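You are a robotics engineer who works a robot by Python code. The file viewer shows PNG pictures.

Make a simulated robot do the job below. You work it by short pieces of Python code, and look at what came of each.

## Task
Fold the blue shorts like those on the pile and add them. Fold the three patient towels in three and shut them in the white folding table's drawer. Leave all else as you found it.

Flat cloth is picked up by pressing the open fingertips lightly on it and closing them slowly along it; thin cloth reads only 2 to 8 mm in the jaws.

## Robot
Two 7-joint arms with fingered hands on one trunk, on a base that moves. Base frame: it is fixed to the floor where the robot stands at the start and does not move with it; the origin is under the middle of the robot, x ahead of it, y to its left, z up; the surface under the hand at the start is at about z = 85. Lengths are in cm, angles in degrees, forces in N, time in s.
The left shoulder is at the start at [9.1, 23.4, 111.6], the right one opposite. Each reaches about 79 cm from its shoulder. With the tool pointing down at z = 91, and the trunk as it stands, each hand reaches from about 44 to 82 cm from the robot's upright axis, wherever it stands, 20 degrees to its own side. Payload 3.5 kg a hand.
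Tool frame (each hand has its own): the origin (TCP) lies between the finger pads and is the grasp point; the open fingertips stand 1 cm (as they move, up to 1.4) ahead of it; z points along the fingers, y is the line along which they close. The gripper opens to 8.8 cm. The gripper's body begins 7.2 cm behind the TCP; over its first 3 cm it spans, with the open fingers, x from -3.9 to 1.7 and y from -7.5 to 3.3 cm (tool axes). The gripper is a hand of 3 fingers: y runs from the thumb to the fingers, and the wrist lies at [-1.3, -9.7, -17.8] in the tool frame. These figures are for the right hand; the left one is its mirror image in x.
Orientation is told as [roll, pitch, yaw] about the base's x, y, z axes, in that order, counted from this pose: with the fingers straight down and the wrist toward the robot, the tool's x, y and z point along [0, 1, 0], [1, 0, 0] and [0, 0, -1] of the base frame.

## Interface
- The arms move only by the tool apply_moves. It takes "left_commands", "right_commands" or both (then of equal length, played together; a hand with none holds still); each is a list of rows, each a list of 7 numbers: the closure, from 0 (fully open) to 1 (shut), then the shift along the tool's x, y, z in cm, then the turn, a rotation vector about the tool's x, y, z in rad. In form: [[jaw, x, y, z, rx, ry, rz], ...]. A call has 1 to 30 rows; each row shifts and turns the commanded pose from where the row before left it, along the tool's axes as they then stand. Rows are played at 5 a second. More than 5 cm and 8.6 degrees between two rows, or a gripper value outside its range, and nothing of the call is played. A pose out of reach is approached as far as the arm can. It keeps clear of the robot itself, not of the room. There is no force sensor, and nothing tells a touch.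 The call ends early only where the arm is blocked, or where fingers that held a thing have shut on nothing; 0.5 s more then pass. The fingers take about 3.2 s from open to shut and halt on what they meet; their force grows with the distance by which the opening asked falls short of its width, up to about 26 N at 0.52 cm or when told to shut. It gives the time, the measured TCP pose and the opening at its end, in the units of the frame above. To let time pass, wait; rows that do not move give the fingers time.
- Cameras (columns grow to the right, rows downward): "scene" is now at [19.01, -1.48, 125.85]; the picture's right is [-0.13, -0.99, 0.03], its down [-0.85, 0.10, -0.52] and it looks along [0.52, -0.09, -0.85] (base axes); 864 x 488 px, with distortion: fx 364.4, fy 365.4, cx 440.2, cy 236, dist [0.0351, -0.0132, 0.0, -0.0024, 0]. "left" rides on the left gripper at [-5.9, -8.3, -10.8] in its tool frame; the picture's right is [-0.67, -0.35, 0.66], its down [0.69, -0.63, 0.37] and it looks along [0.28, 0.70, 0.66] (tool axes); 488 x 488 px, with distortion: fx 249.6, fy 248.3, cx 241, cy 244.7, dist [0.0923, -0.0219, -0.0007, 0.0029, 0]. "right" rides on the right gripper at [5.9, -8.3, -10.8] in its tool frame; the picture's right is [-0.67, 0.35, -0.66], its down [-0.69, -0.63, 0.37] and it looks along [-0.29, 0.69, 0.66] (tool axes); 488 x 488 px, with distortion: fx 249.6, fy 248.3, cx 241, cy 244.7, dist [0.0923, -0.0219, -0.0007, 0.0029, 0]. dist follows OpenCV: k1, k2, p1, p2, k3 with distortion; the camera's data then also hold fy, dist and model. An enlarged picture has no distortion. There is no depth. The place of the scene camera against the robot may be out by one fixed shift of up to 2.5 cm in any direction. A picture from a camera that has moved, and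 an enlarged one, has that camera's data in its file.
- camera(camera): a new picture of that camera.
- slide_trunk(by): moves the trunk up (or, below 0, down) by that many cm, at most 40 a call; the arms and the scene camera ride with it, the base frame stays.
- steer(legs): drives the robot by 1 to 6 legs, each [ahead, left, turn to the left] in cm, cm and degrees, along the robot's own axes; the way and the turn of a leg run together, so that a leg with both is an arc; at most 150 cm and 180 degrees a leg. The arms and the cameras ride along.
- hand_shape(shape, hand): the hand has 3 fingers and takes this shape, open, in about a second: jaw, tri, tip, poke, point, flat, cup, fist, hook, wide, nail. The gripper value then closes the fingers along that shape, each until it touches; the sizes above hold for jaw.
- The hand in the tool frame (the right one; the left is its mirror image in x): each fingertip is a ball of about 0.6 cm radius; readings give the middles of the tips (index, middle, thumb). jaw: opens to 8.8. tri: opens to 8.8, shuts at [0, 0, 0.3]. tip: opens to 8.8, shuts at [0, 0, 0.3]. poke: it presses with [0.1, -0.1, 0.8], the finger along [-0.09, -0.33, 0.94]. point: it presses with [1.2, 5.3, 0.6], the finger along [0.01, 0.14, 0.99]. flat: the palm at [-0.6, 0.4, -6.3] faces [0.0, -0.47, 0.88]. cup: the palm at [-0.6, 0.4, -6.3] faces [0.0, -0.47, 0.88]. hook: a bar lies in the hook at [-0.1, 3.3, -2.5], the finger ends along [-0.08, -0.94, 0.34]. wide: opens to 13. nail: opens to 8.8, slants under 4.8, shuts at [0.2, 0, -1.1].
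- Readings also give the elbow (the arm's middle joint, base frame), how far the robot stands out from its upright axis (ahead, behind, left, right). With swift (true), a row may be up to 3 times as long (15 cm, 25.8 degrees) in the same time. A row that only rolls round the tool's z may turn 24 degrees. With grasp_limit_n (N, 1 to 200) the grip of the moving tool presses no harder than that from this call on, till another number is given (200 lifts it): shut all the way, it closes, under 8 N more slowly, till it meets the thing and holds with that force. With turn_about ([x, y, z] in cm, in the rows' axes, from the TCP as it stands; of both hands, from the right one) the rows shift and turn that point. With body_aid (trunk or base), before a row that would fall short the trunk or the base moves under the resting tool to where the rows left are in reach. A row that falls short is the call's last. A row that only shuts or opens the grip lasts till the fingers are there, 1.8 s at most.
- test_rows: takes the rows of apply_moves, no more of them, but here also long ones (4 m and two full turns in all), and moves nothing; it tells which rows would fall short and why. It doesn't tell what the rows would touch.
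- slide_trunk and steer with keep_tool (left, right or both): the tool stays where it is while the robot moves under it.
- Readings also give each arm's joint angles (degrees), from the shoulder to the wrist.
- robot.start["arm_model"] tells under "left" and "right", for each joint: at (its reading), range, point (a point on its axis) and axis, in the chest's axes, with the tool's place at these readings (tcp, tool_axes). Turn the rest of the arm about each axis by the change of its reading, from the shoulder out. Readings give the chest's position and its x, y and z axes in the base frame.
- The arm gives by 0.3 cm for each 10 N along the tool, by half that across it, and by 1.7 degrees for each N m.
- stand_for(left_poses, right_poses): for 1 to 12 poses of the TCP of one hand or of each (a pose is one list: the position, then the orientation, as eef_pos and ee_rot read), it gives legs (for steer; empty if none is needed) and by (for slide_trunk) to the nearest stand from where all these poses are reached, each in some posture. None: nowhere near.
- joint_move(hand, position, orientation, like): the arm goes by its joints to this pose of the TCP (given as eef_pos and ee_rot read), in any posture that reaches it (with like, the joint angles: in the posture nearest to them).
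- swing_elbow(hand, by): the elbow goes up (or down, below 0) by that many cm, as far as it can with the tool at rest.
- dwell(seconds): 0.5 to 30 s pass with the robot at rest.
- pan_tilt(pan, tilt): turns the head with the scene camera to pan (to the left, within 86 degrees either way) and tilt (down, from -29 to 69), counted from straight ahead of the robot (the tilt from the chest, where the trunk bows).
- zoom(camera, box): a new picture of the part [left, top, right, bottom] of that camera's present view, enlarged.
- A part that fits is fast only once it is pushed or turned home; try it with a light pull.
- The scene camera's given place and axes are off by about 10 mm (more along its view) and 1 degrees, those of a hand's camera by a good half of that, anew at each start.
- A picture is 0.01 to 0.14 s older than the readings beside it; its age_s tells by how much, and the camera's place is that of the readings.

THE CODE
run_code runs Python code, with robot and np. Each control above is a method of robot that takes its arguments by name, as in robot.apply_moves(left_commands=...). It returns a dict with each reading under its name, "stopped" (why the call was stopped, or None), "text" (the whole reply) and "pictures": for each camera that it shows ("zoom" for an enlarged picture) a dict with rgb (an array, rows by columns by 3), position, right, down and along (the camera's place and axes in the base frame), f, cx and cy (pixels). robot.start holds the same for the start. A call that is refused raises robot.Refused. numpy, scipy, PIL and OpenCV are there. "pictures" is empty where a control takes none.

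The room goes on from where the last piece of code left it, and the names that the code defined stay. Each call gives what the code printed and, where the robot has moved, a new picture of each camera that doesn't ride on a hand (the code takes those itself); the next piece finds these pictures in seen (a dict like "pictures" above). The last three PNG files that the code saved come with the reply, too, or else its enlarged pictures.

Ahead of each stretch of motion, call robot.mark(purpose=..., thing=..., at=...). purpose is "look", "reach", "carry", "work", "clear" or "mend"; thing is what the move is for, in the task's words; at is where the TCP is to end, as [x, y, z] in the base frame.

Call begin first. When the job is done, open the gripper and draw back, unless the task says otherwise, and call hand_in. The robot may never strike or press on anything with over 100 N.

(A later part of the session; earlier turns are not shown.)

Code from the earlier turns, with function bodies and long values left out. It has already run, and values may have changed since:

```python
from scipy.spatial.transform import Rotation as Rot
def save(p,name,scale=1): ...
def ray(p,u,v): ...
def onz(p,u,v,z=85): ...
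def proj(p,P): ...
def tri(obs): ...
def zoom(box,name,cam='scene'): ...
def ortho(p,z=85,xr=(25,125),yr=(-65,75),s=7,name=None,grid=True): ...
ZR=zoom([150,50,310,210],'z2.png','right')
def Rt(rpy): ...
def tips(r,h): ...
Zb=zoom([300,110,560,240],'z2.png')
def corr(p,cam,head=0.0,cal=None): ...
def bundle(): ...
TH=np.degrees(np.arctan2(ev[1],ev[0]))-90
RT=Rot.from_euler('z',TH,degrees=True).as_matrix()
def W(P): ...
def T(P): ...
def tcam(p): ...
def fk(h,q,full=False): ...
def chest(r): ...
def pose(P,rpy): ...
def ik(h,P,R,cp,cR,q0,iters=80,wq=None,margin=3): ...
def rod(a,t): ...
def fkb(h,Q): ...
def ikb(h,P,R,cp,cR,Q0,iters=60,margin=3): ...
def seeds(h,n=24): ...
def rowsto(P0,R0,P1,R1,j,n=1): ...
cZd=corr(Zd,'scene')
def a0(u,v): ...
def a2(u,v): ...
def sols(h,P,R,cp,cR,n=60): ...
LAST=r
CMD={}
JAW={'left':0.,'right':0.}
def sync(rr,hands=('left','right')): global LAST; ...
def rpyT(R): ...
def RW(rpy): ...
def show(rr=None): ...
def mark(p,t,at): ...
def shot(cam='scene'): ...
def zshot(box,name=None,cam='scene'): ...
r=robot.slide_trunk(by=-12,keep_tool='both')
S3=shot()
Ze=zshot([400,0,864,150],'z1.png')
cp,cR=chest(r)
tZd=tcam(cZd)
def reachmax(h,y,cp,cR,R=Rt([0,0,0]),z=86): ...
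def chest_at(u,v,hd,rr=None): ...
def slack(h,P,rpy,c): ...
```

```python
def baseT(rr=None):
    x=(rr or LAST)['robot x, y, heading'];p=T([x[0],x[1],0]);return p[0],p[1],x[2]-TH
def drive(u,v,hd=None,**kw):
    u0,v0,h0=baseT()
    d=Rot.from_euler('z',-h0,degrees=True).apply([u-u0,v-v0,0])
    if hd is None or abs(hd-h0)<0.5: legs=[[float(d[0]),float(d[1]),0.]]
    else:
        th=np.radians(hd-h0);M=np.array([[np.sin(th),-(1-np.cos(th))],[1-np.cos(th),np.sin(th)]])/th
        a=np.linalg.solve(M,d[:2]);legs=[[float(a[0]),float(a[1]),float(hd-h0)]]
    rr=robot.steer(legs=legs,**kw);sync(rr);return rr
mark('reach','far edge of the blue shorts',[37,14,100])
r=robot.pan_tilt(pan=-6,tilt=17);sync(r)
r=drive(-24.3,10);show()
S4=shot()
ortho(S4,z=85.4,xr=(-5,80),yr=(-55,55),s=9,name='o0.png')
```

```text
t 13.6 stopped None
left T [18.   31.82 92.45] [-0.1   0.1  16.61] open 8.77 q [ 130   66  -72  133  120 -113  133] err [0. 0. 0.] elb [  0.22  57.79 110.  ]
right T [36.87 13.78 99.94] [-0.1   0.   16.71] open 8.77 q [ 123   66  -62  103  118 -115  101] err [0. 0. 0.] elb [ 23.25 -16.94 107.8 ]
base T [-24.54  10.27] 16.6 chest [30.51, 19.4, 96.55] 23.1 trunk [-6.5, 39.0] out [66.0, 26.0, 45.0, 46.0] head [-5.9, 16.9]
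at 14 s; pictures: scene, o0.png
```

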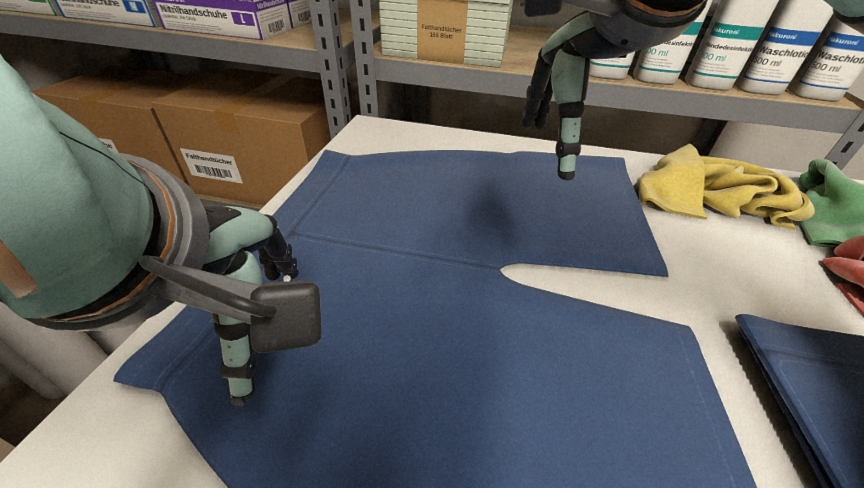

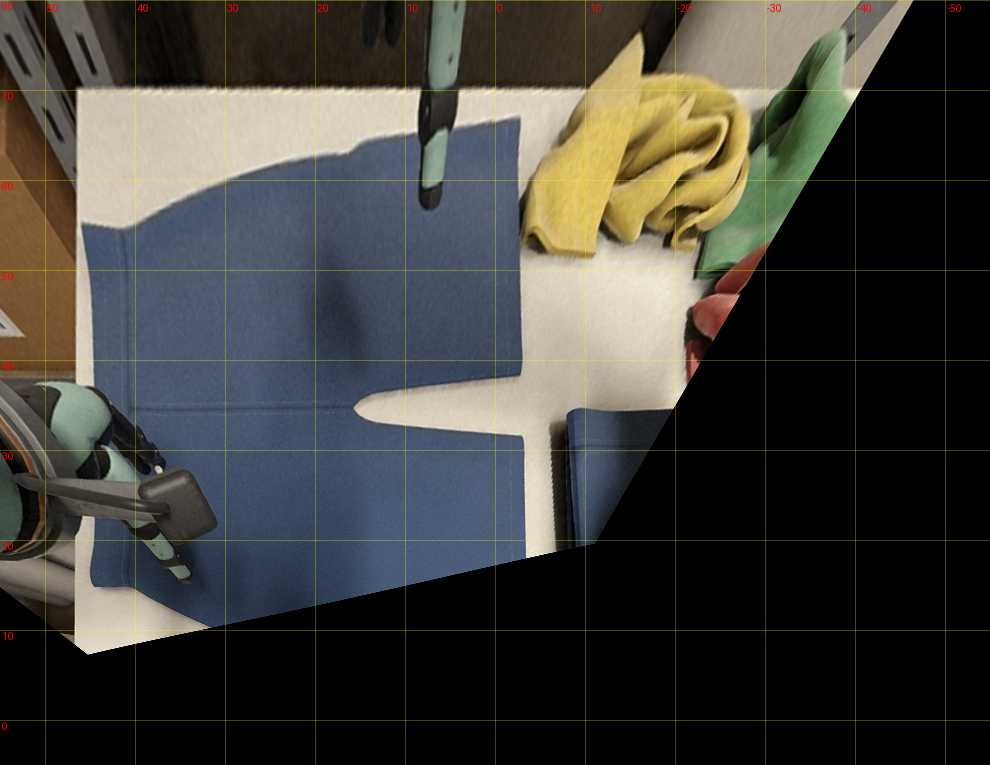

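```python
from scipy.spatial.transform import Slerp
def plan(segs,step=4.0,ang=7.5):
    """segs: list of dict(l=(P,rpy,jaw), r=(...), n=rows, step=) in table frame"""
    cur={h:(CMD[h][0].copy(),CMD[h][1].copy(),JAW[h]) for h in CMD}
    used={h:any(h[0] in s for s in segs) for h in CMD}
    poses={h:[] for h in CMD}
    for s in segs:
        tg={};n=s.get('n',1)
        for h in CMD:
            P,R,j=cur[h]
            if h[0] in s:
                a,b,c=s[h[0]]
                tg[h]=(P if a is None else W(a),R if b is None else (RW(b) if np.ndim(b)==1 else RT@b),j if c is None else c)
            else: tg[h]=cur[h]
            d=np.linalg.norm(tg[h][0]-P);an=np.degrees(Rot.from_matrix(R.T@tg[h][1]).magnitude())
            n=max(n,int(np.ceil(d/s.get('step',step)-1e-6)),int(np.ceil(an/ang-1e-6)))
        for h in CMD:
            P,R,j=cur[h];rv=Rot.from_matrix(R.T@tg[h][1]).as_rotvec()
            for i in range(1,n+1):
                poses[h].append((P+(tg[h][0]-P)*i/n,R@Rot.from_rotvec(rv*i/n).as_matrix(),j+(tg[h][2]-j)*i/n))
            cur[h]=tg[h]
    rows={}
    for h in CMD:
        if not used[h]: continue
        P,R=CMD[h];rows[h]=[]
        for Pn,Rn,j in poses[h]:
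            rows[h].append([float(np.clip(j,0,1))]+[float(x) for x in R.T@(Pn-P)]+[float(x) for x in Rot.from_matrix(R.T@Rn).as_rotvec()]);P,R=Pn,Rn
    return rows,poses
def test(segs,**kw):
    rows,poses=plan(segs,**kw);n=len(next(iter(rows.values())))
    if n>30:
        k=int(np.ceil(n/30));rows2={}
        for h in rows:
            P,R=CMD[h];rows2[h]=[]
            for Pn,Rn,j in poses[h][::-1][::k][::-1]:
                rows2[h]+=rowsto(P,R,Pn,Rn,np.clip(j,0,1));P,R=Pn,Rn
        rows=rows2
    t=robot.test_rows(**{h+'_commands':v for h,v in rows.items()})['text']
    print(n,'rows:',' | '.join(l for l in t.split('\n') if 'fingertips at' not in l));return 'short' not in t
def go(segs,quiet=False,opts={},**kw):
    global LAST
    rows,poses=plan(segs,**kw);n=len(next(iter(rows.values())))
    for i in range(0,n,30):
        rr=robot.apply_moves(**{h+'_commands':v[i:i+30] for h,v in rows.items()},**opts)
        LAST=rr;k=min(i+30,n)-1
        for h in rows: CMD[h]=poses[h][k][:2];JAW[h]=poses[h][k][2]
        bad=rr['stopped'] or any(np.linalg.norm(np.array(rr[h+'_eef_pos'])-CMD[h][0])>1.5 for h in rows)
        if bad:
            print('!! ',rr['text'][:600]);show(rr);sync(rr,list(rows));return rr
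    if not quiet: show(rr)
    return rr
def tipsT(h,rr=None): return T(tips(rr or LAST,h))
segs=[dict(l=([44,40,93],[0,-4,8],.3),r=([56,5,95],[0,-4,8],.3)),dict(l=([53.0,42.3,89],[0,-4,3],.5),r=([64.6,0.2,89],[0,-4,3],.5))]
test(segs+[dict(l=([53.0,42.3,85.8],None,None),r=([64.6,0.2,85.8],None,None))])
```

```text
11 rows: left hand would fall short: row 10 (row 10: the arm is stretched; short by 1.0 cm and 0.0 degrees; the last pose is in reach with the trunk moved by -5.0 cm; with body_aid the robot looks for a place from which the rows are in reach)
at 14 s; pictures: scene
```

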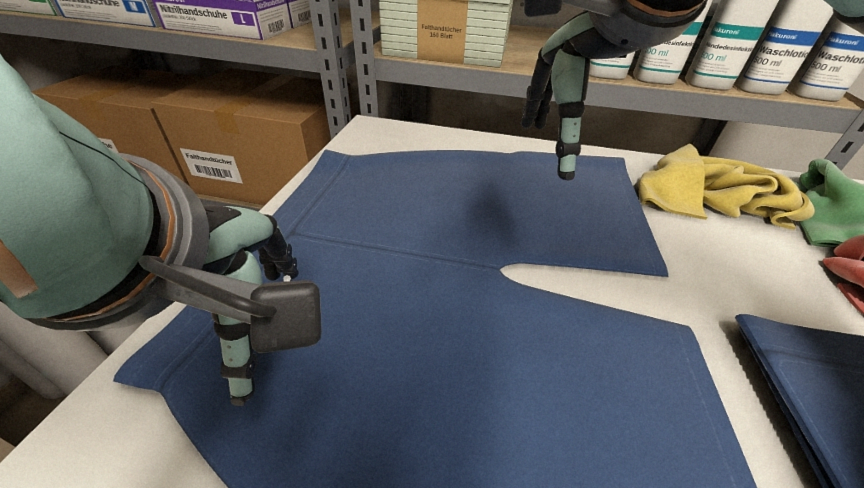

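```python
for pit,yaw in((-4,3),(-6,3),(-6,8),(-6,-3)):
    segs=[dict(l=([44,40,92.5],[0,pit,8],.3),r=([56,5,94],[0,pit,8],.3)),dict(l=([52.3,42.3,88.5],[0,pit,yaw],.5),r=([64.0,0.2,88.5],[0,-4,3],.5))]
    print(pit,yaw);test(segs+[dict(l=([52.8,42.3,86.0],None,None),r=([64.8,0.2,86.0],None,None))])
```

```text
-4 3
11 rows: left hand would fall short: row 11 (row 11: the arm is stretched; short by 0.8 cm and 0.0 degrees; the last pose is in reach with the trunk moved by -5.0 cm; with body_aid the robot looks for a place from which the rows are in reach)
-6 3
11 rows: every row is in reach
-6 8
11 rows: every row is in reach
-6 -3
11 rows: every row is in reach
at 14 s; pictures: scene
```

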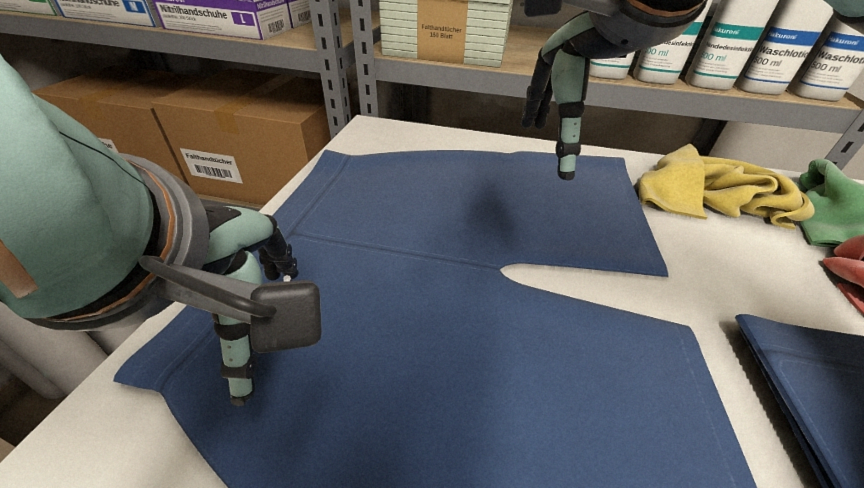

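```python
mark('reach','far edge of the blue shorts',[64,0.2,88.5])
segs=[dict(l=([44,40,92.5],[0,-6,8],.35),r=([56,5,94],[0,-4,8],.35)),dict(l=([52.3,42.3,88.5],[0,-6,3],.5),r=([64.0,0.2,88.5],[0,-4,3],.5))]
r=go(segs)
print(r['left_fingertips'],r['right_fingertips']);print(tipsT('left'),tipsT('right'))
L1=shot('left');R1=shot('right');save(L1,'z1.png',2);save(R1,'z2.png',2)
```

```text
t 17.1 stopped None
left T [52.57 42.19 88.61] [ 0.1  -6.    3.21] open 4.34 q [115  28 -56  29  86 -71  33] err [ 0.27 -0.11  0.11] elb [ 12.22  44.09 100.2 ]
right T [63.99  0.14 88.55] [-0.1  -3.9   3.01] open 4.28 q [107  52 -55  40  84 -79  47] err [-0.01 -0.06  0.05] elb [ 26.37 -11.71  99.6 ]
base T [-24.55  10.25] 16.6 chest [30.56, 19.27, 96.55] 23.1 trunk [-6.5, 39.0] out [89.0, 26.0, 30.0, 42.0] head [-5.9, 16.9]
[[-0.49, 2.74, 0.42], [0.86, 2.79, 0.3], [0.04, -2.96, 0.2]] [[0.55, 2.74, 0.2], [-0.9, 2.83, 0.39], [0.0, -2.75, 0.2]]
[[55.37 41.85 88.48]
 [55.33 43.2  88.6 ]
 [49.65 42.06 88.1 ]] [[66.7   0.83 88.54]
 [66.88 -0.61 88.35]
 [61.26 -0.01 88.16]]
at 17 s; pictures: scene, z1.png, z2.png
```

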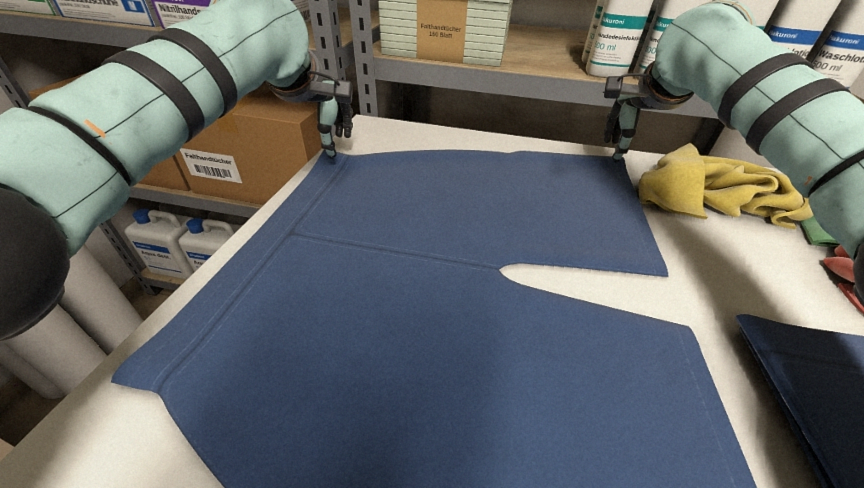

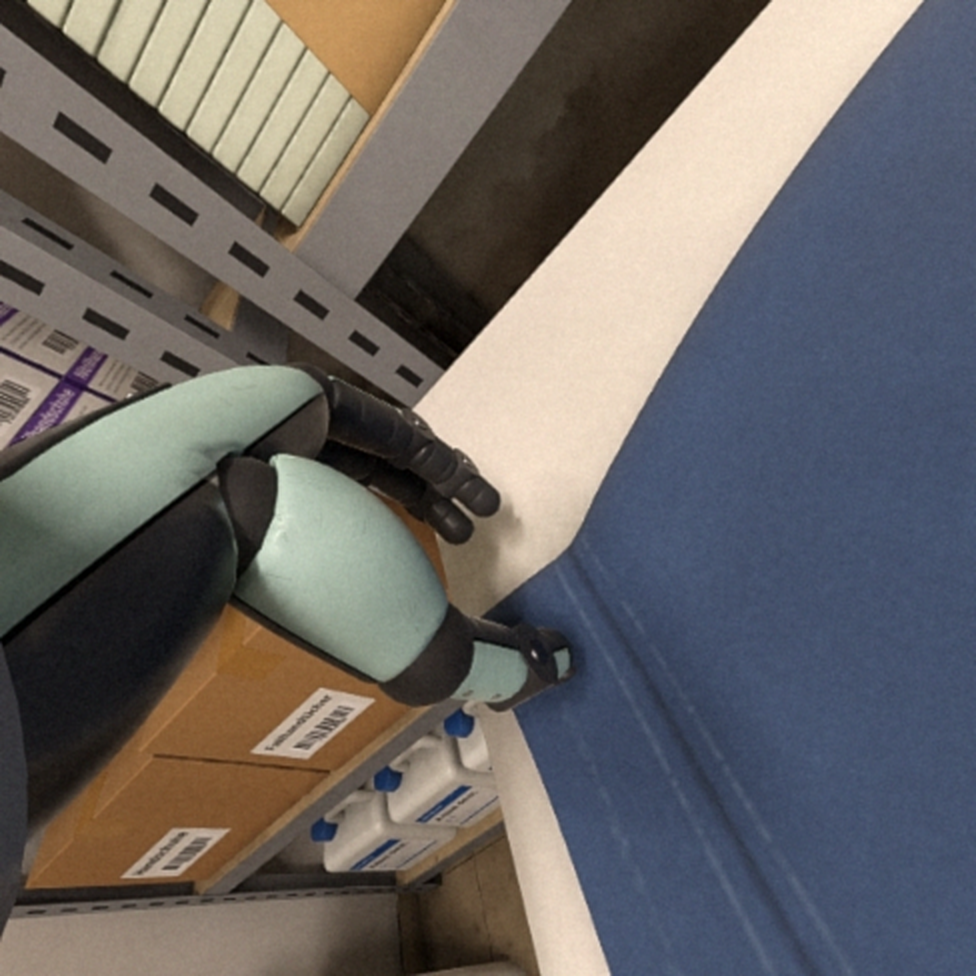

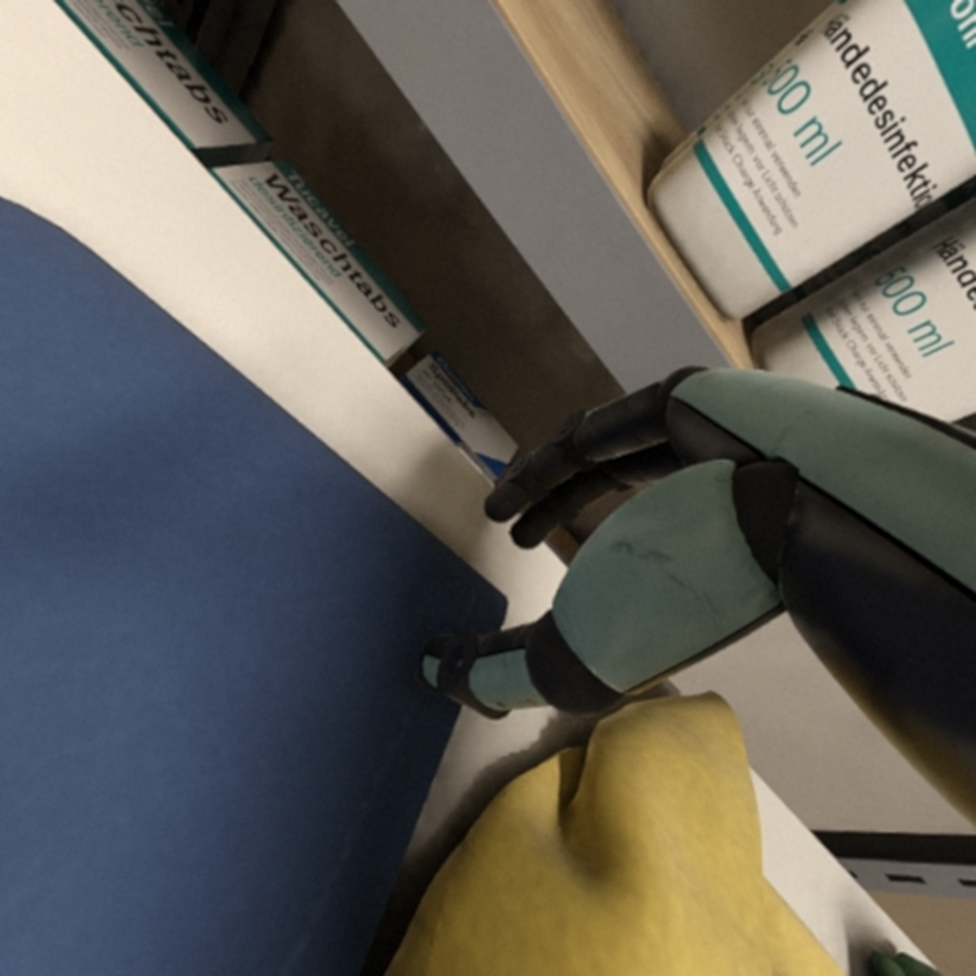

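```python
tZb=tcam(corr(Zb,'scene'));tZR=tcam(corr(ZR,'right'))
print('hem corner',tri([(R1,253.3,299.3),(tZb,722,195),(tZR,404,132)]),tri([(R1,253.3,299.3),(S4,624,157)]),onz(R1,253.3,299.3,85.4))
print('band',tri([(L1,286,272.5),(tZb,138,183)]),tri([(L1,286,272.5),(S4,351,155)]),onz(L1,286,272.5,85.4))
for z in(84.8,85,85.2): print(z,'table back edge',onz(L1,385,0,z),onz(L1,210,205,z),onz(R1,50,25,z),onz(R1,200,187,z),'left edge',onz(L1,272,487,z))
ortho(L1,z=85.4,xr=(40,72),yr=(22,52),s=20,name='o0.png');ortho(R1,z=85.4,xr=(50,75),yr=(-12,20),s=20,name='o1.png')
```

```text
hem corner (array([66.81, -2.69, 85.44]), [np.float64(0.13183389539075863), np.float64(0.17201117725195156), np.float64(0.12050090920914902)]) (array([67.1 , -2.91, 85.37]), [np.float64(0.07737316695589708), np.float64(0.07737316695591677)]) [67.03 -2.8  85.4 ]
band (array([54.4 , 41.09, 85.37]), [np.float64(0.013785724780567811), np.float64(0.013785724780575855)]) (array([54.16, 41.02, 85.64]), [np.float64(0.026596830110279013), np.float64(0.026596830110280155)]) [54.37 41.09 85.4 ]
84.8 table back edge [71.96 21.25 84.8 ] [70.97 46.03 84.8 ] [71.82 19.89 84.8 ] [72.32  6.15 84.8 ] left edge [45.38 47.24 84.8 ]
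85 table back edge [71.54 21.47 85.  ] [70.56 45.88 85.  ] [71.56 19.68 85.  ] [72.06  6.14 85.  ] left edge [45.35 47.08 85.  ]
85.2 table back edge [71.12 21.69 85.2 ] [70.16 45.74 85.2 ] [71.31 19.47 85.2 ] [71.79  6.13 85.2 ] left edge [45.33 46.92 85.2 ]
at 17 s; pictures: o0.png, o1.png
```

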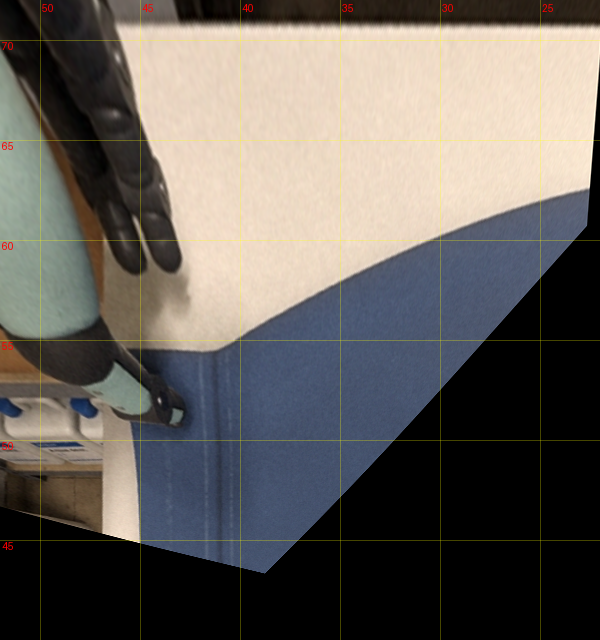

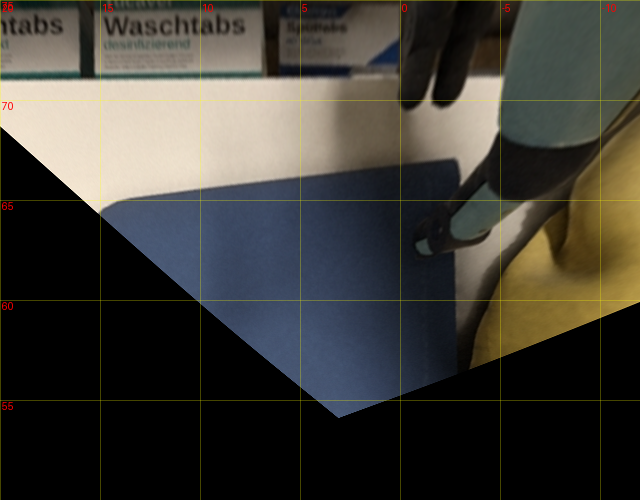

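```python
mark('reach','far edge of the blue shorts',[64.3,0.2,86.0])
segs=[dict(l=([51.7,42.4,86.8],[0,-4,3],.5),r=([64.3,0.2,86.8],[0,-2,3],.5),n=2),dict(l=([51.6,42.4,86.05],[0,-3,3],.5),r=([64.3,0.2,86.0],[0,-1,3],.5),n=2)]
if test(segs):
    r=go(segs)
    print(r['left_fingertips'],r['right_fingertips']);print(tipsT('left'),tipsT('right'))
    L1=zshot([150,180,350,380],'z1.png','left');R1=zshot([140,180,340,380],'z2.png','right')
```

```text
4 rows: every row is in reach
t 19.2 stopped None
left T [51.78 42.25 86.34] [-0.1  -3.    2.81] open 4.37 q [114  28 -56  29  87 -73  32] err [ 0.18 -0.15  0.29] elb [12.22 44.09 99.2 ]
right T [64.24  0.15 86.18] [ 0.2  -1.2   3.11] open 4.31 q [107  48 -54  31  84 -77  42] err [-0.06 -0.05  0.18] elb [26.58 -9.66 99.1 ]
base T [-24.55  10.25] 16.6 chest [30.43, 19.31, 96.58] 23.1 trunk [-6.5, 39.0] out [88.0, 26.0, 30.0, 41.0] head [-5.9, 16.9]
[[-0.49, 2.74, 0.42], [0.86, 2.79, 0.3], [0.03, -2.83, 0.26]] [[0.55, 2.74, 0.2], [-0.9, 2.83, 0.39], [0.03, -2.79, 0.19]]
[[54.56 41.89 86.06]
 [54.54 43.24 86.18]
 [48.97 42.14 85.93]] [[66.95  0.85 86.04]
 [67.13 -0.59 85.85]
 [61.46  0.03 85.93]]
at 19 s; pictures: scene, z1.png, z2.png
```

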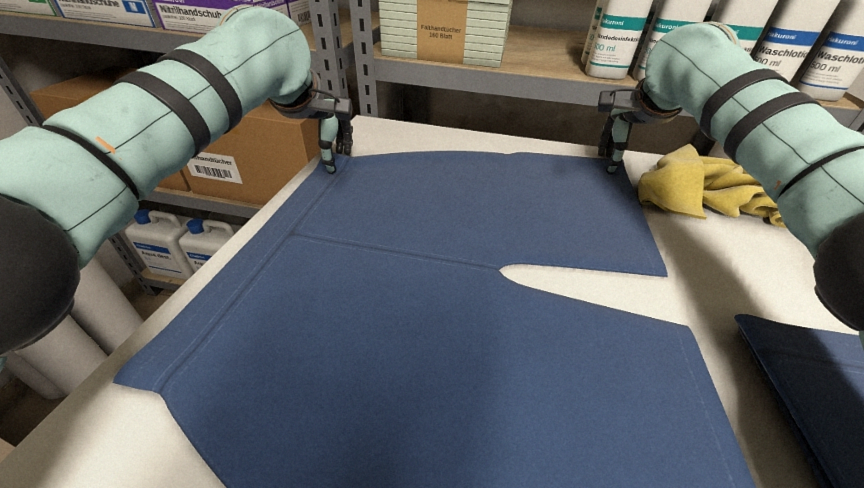

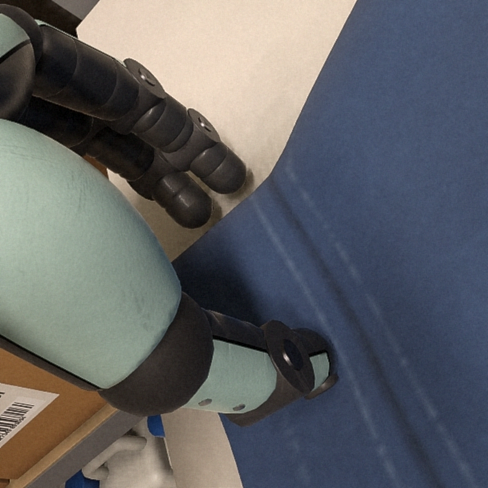

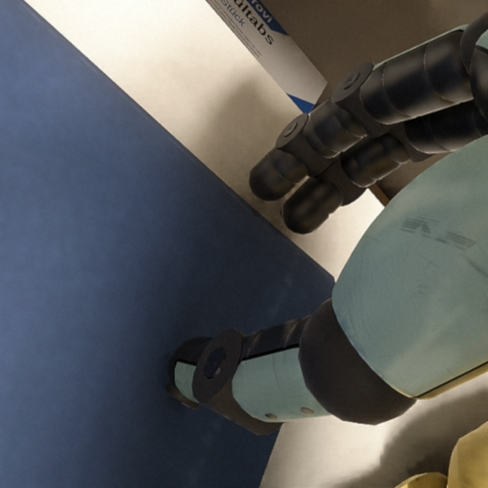

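```python
for ul in (51.6,51.3,51.0,50.7):
    segs=[dict(l=([ul,42.4,85.85],[0,2,3],.52),r=([64.2,0.2,85.9],[0,2.5,3],.52),n=2)]
    if test(segs): break
print(ul)
segs+=[dict(l=([ul,42.4,85.8],[0,1,3],.75),r=([64.2,0.2,85.85],[0,1,3],.75),n=6)]
mark('reach','far edge of the blue shorts',[64.2,0.2,85.85])
r=go(segs)
print(r['left_fingertips'],r['right_fingertips']);print(tipsT('left'),tipsT('right'))
L1=zshot([150,180,350,380],'z1.png','left');R1=zshot([140,180,340,380],'z2.png','right')
```

```text
2 rows: every row is in reach
51.6
t 21.9 stopped None
left T [51.61 42.35 86.21] [ 0.1  -1.7   3.11] open 2.23 q [110  22 -26  26  63 -81  29] err [ 0.01 -0.05  0.41] elb [12.75 42.37 97.8 ]
right T [64.18  0.15 86.12] [ 0.1  -0.1   3.11] open 2.26 q [109  47 -56  28  86 -78  40] err [-0.02 -0.05  0.27] elb [26.57 -8.93 99.4 ]
base T [-24.54  10.25] 16.6 chest [30.48, 19.29, 96.5] 23.1 trunk [-6.5, 39.0] out [87.0, 26.0, 30.0, 40.0] head [-5.9, 16.9]
[[-0.47, 1.69, 0.27], [0.86, 1.69, 0.26], [-0.08, -1.86, 0.33]] [[0.52, 1.75, 0.42], [-0.96, 1.66, 0.32], [0.02, -1.99, 0.28]]
[[53.33 41.98 85.99]
 [53.26 43.31 86.  ]
 [49.77 42.17 85.82]] [[65.9   0.76 85.7 ]
 [65.89 -0.72 85.8 ]
 [62.2   0.06 85.84]]
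at 22 s; pictures: scene, z1.png, z2.png
```

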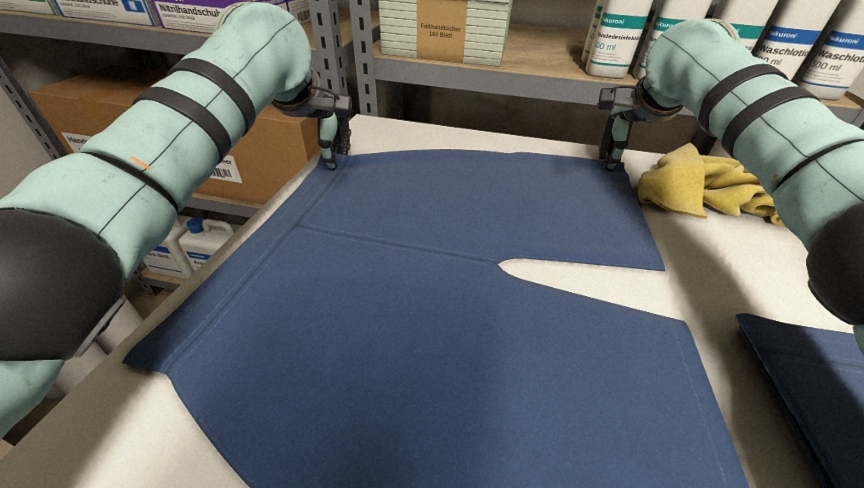

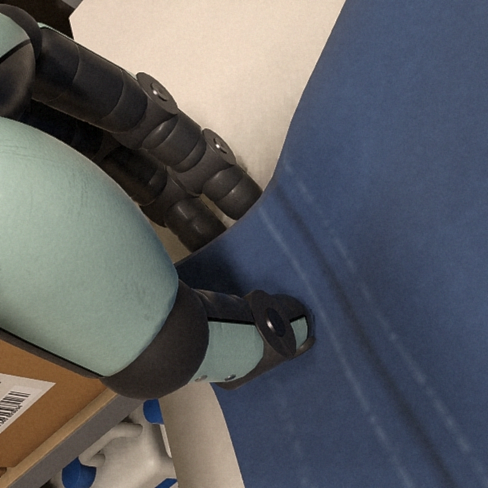

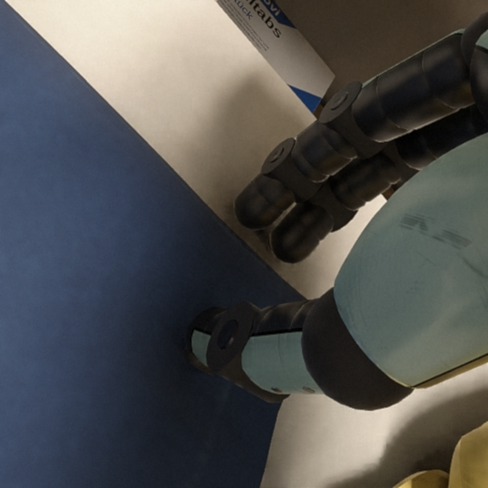

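```python
segs=[dict(l=([51.6,42.4,85.85],[0,0,3],1),r=([64.2,0.2,85.85],[0,0.5,3],1),n=6),dict(l=(None,None,1),r=(None,None,1),n=1)]
r=go(segs)
print(r['left_fingertips'],r['right_fingertips']);print(tipsT('left'),tipsT('right'))
L1=zshot([150,180,350,380],'z1.png','left');R1=zshot([140,180,340,380],'z2.png','right')
```

```text
t 23.9 stopped None
left T [51.57 42.37 86.11] [ 0.3  -2.5   3.11] open 0.53 q [108  22 -26  30  63 -82  31] err [-0.03 -0.03  0.26] elb [12.64 43.07 96.9 ]
right T [64.17  0.11 86.13] [ 0.3  -0.6   3.11] open 0.56 q [108  48 -56  30  86 -77  42] err [-0.03 -0.09  0.28] elb [26.65 -9.53 99.2 ]
base T [-24.54  10.25] 16.6 chest [30.48, 19.31, 96.49] 23.1 trunk [-6.5, 39.0] out [87.0, 26.0, 30.0, 41.0] head [-5.9, 16.9]
[[-0.49, 0.83, 0.31], [0.96, 0.65, 0.19], [-0.07, -0.32, 0.01]] [[0.48, 0.63, 0.16], [-0.72, 0.7, 0.16], [-0.14, -0.25, -0.01]]
[[52.43 41.93 85.83]
 [52.17 43.37 85.95]
 [51.25 42.28 86.09]] [[64.78  0.63 85.98]
 [64.91 -0.57 85.97]
 [63.93 -0.04 86.14]]
at 24 s; pictures: scene, z1.png, z2.png
```

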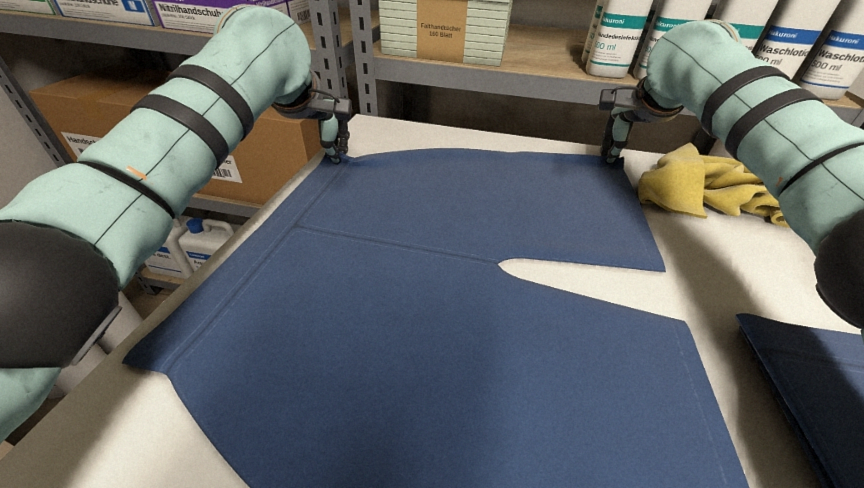

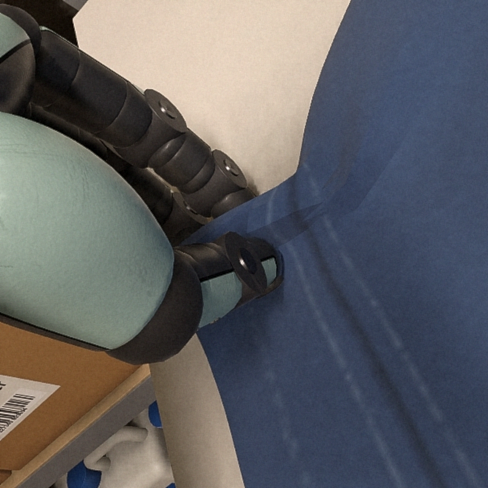

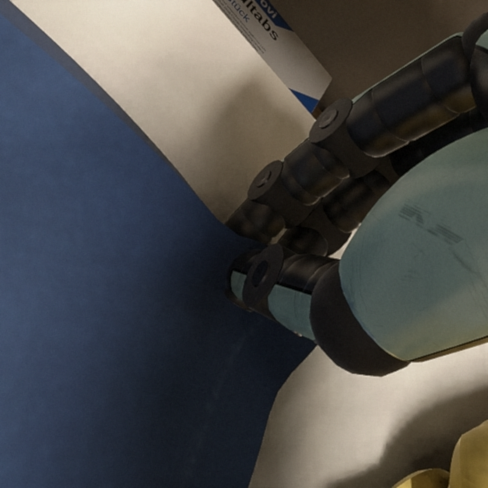

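```python
mark('work','fold the blue shorts leg on leg',[55,0,98])
segs=[dict(l=([51,42.4,88],[0,0,3],1),r=([63.3,0.2,88.5],[0,0,3],1),n=2),dict(l=([47.5,42.4,93],[0,-3,3],1),r=([57,0.1,97],[0,-3,3],1),n=4)]
if test(segs): r=go(segs)
L1=shot('left');R1=shot('right');save(L1,'z1.png',1.5);save(R1,'z2.png',1.5)
```

```text
6 rows: every row is in reach
t 26.3 stopped None
left T [46.78 42.37 93.17] [ 0.4  -5.7   3.31] open 0.47 q [ 102   30  -22   60   70 -104   49] err [-0.72 -0.03  0.17] elb [11.06 47.92 94.9 ]
right T [56.65  0.01 96.94] [-0.1  -4.1   2.91] open 0.15 q [110  66 -55  67  94 -98  67] err [-0.35 -0.09 -0.06] elb [ 24.33 -18.07 102.9 ]
base T [-24.55  10.25] 16.6 chest [30.56, 19.28, 96.52] 23.2 trunk [-6.5, 39.0] out [82.0, 26.0, 34.0, 48.0] head [-5.9, 16.9]
at 27 s; pictures: scene, z1.png, z2.png
```

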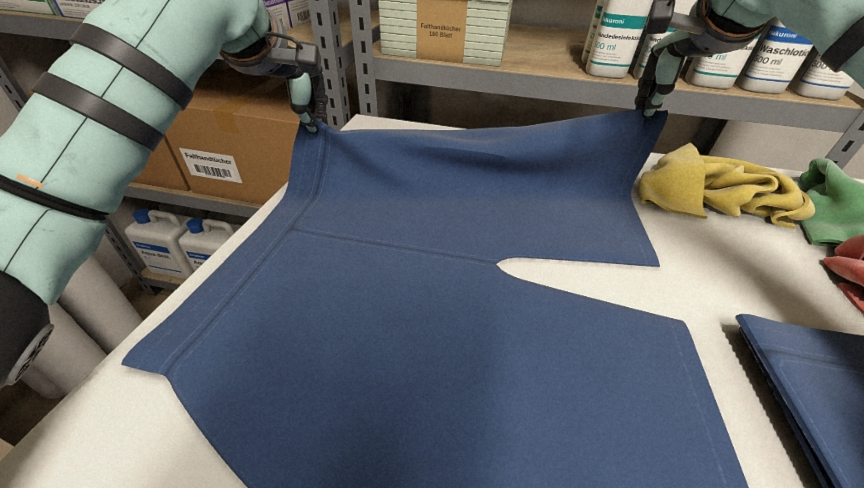

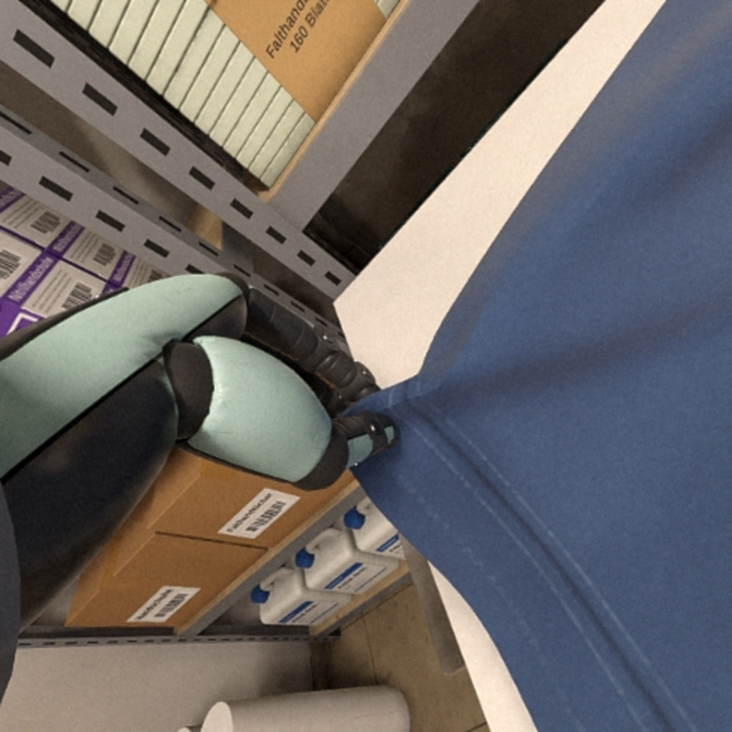

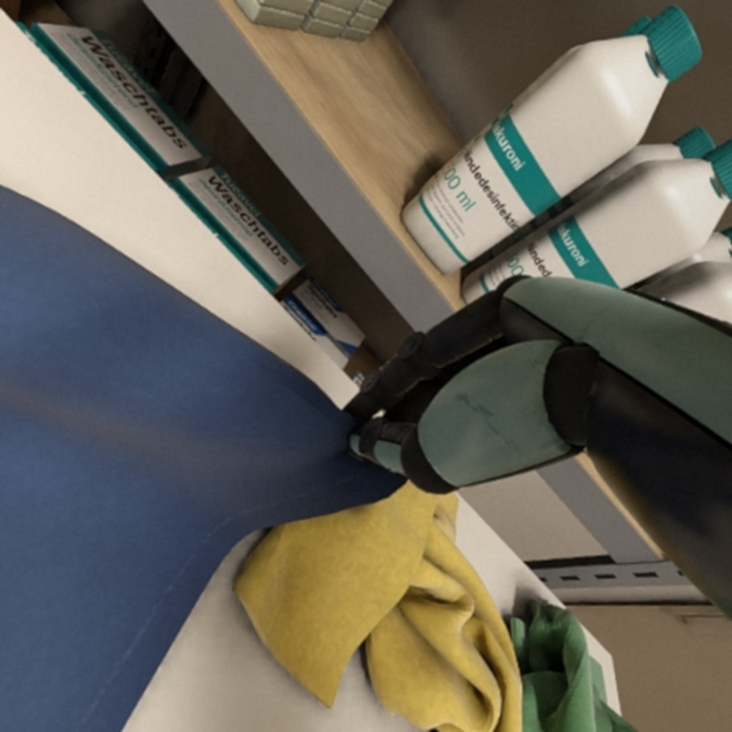

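```python
sync(LAST)
mark('work','fold the blue shorts leg on leg',[26,0,103])
segs=[dict(l=([45.5,42.3,95.0],[0,-12,3],1),r=([49,0.0,103],[0,-12,3],1),n=3)]
if test(segs):
    r=go(segs,quiet=True)
    u0,v0,h0=baseT()
    r=drive(u0-22.0,v0);show()
r=robot.pan_tilt(pan=-8,tilt=20);sync(r)
S5=shot();ortho(S5,z=85.4,xr=(-5,80),yr=(-55,55),s=9,name='o0.png')
```

```text
3 rows: every row is in reach
t 30.6 stopped None
left T [23.32 42.27 94.92] [  0.1  -11.8    2.91] open 0.47 q [  98   34  -22   71   70 -103   53] err [0. 0. 0.] elb [-12.16  50.06  93.5 ]
right T [ 26.96  -0.03 102.91] [  0.1  -11.9    2.91] open 0.15 q [ 113   78  -53   92   99 -106   84] err [0. 0. 0.] elb [ -0.86 -23.23 105.2 ]
base T [-46.76   9.75] 16.8 chest [9.38, 25.66, 96.51] 23.2 trunk [-6.4, 39.0] out [80.0, 24.0, 36.0, 52.0] head [-5.9, 16.9]
at 32 s; pictures: scene, o0.png
```

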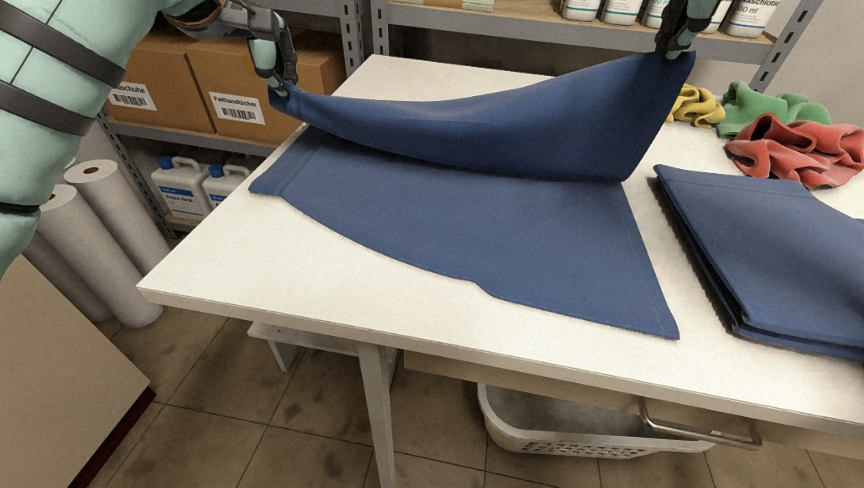

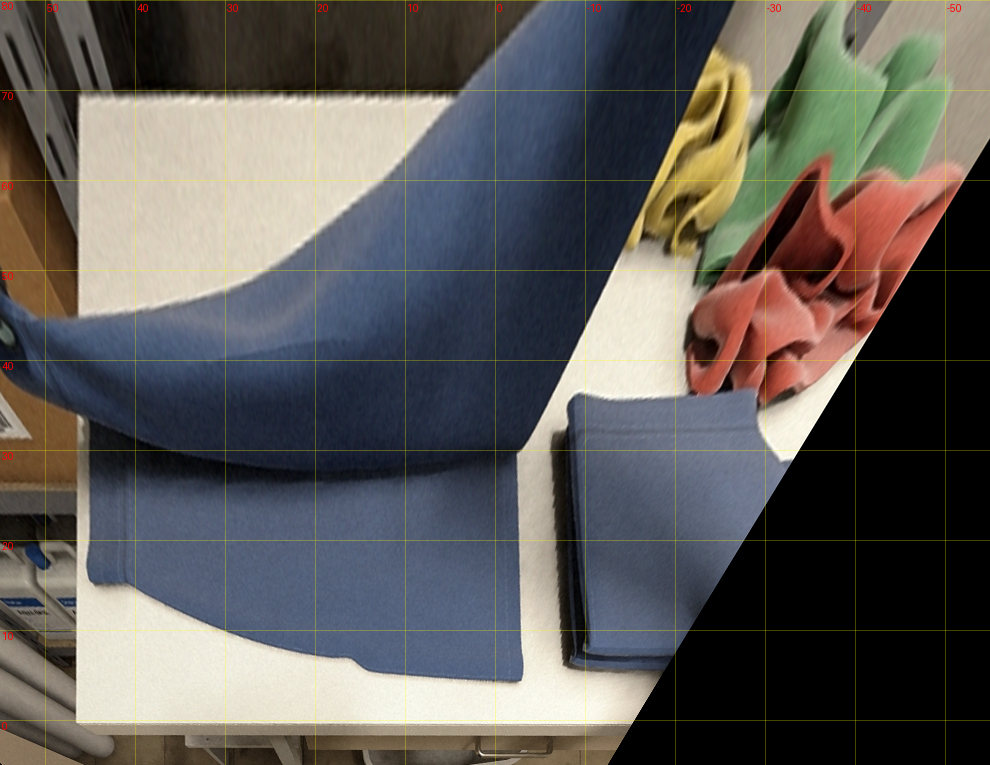

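```python
Zs=zshot([540,20,760,220],'z1.png')
L1=shot('left');R1=shot('right');save(L1,'z2.png',1.5);save(R1,'z3.png',1.5)
```

```text
at 32 s; pictures: z1.png, z2.png, z3.png
```

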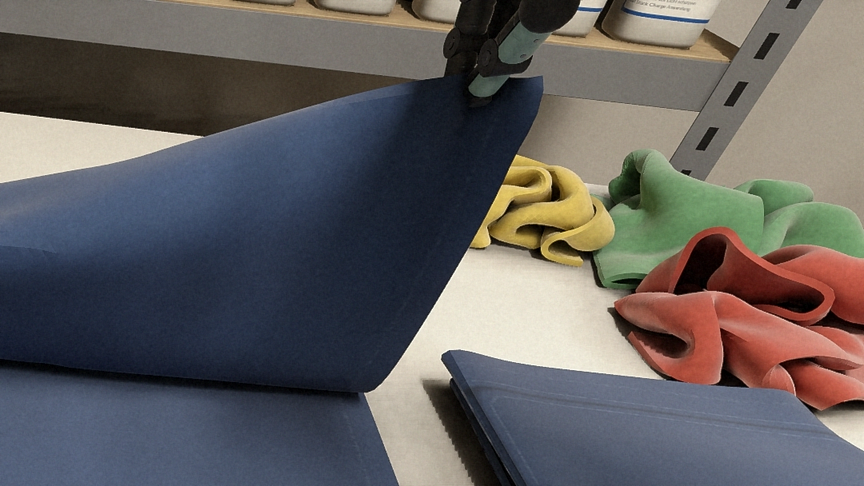

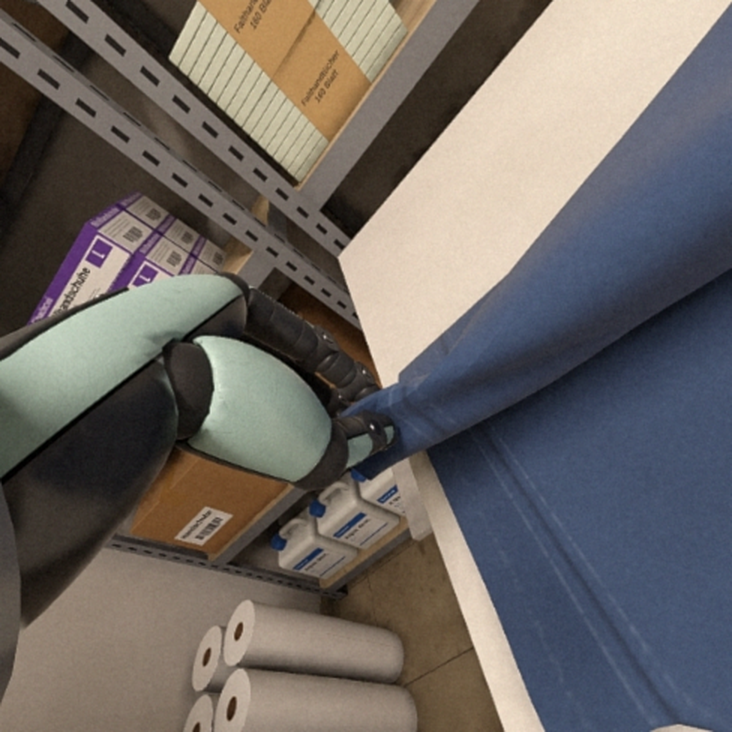

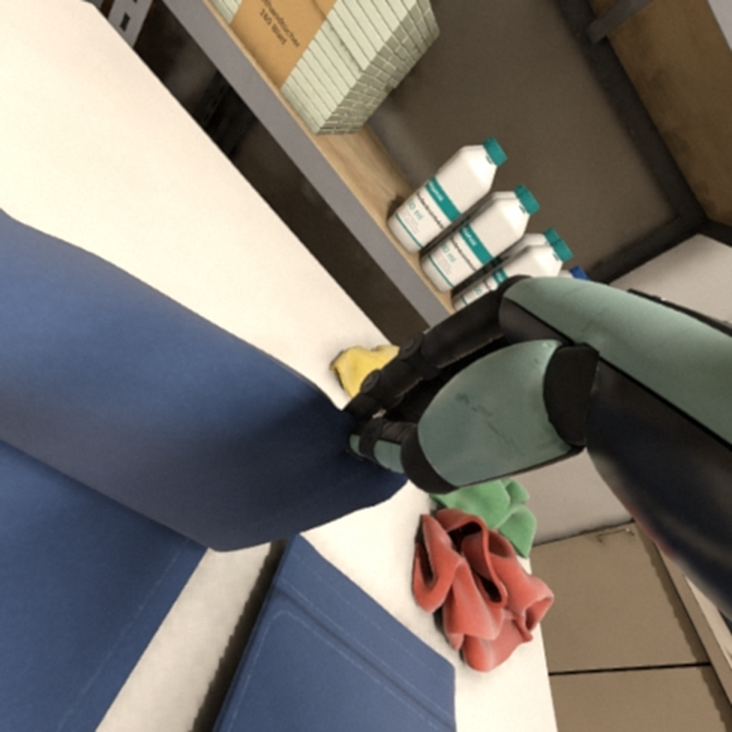

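```python
mark('work','fold the blue shorts leg on leg',[6.8,-0.3,89])
segs=[dict(l=([20.5,42.1,92.5],[0,-22,0],1),r=([15,-0.2,96.5],[0,-22,0],1),n=4),dict(l=([17.6,41.9,89.0],[0,-33,-3],1),r=([6.8,-0.3,89.3],[0,-33,3],1),n=4)]
if test(segs): r=go(segs)
S5=shot();ortho(S5,z=85.6,xr=(-5,50),yr=(-15,55),s=13,name='o0.png')
L1=shot('left');R1=shot('right');save(L1,'z2.png',1.5);save(R1,'z3.png',1.5)
```

```text
8 rows: right hand would fall short: row 6, 7, 8 (row 6: joint 4 at its end (1 is at the shoulder); short by 0.8 cm and 1.0 degrees; the last pose is in reach with the trunk moved by 10.0 cm; with body_aid the robot looks for a place from which the rows are in reach)
at 32 s; pictures: scene, o0.png, z2.png, z3.png
```

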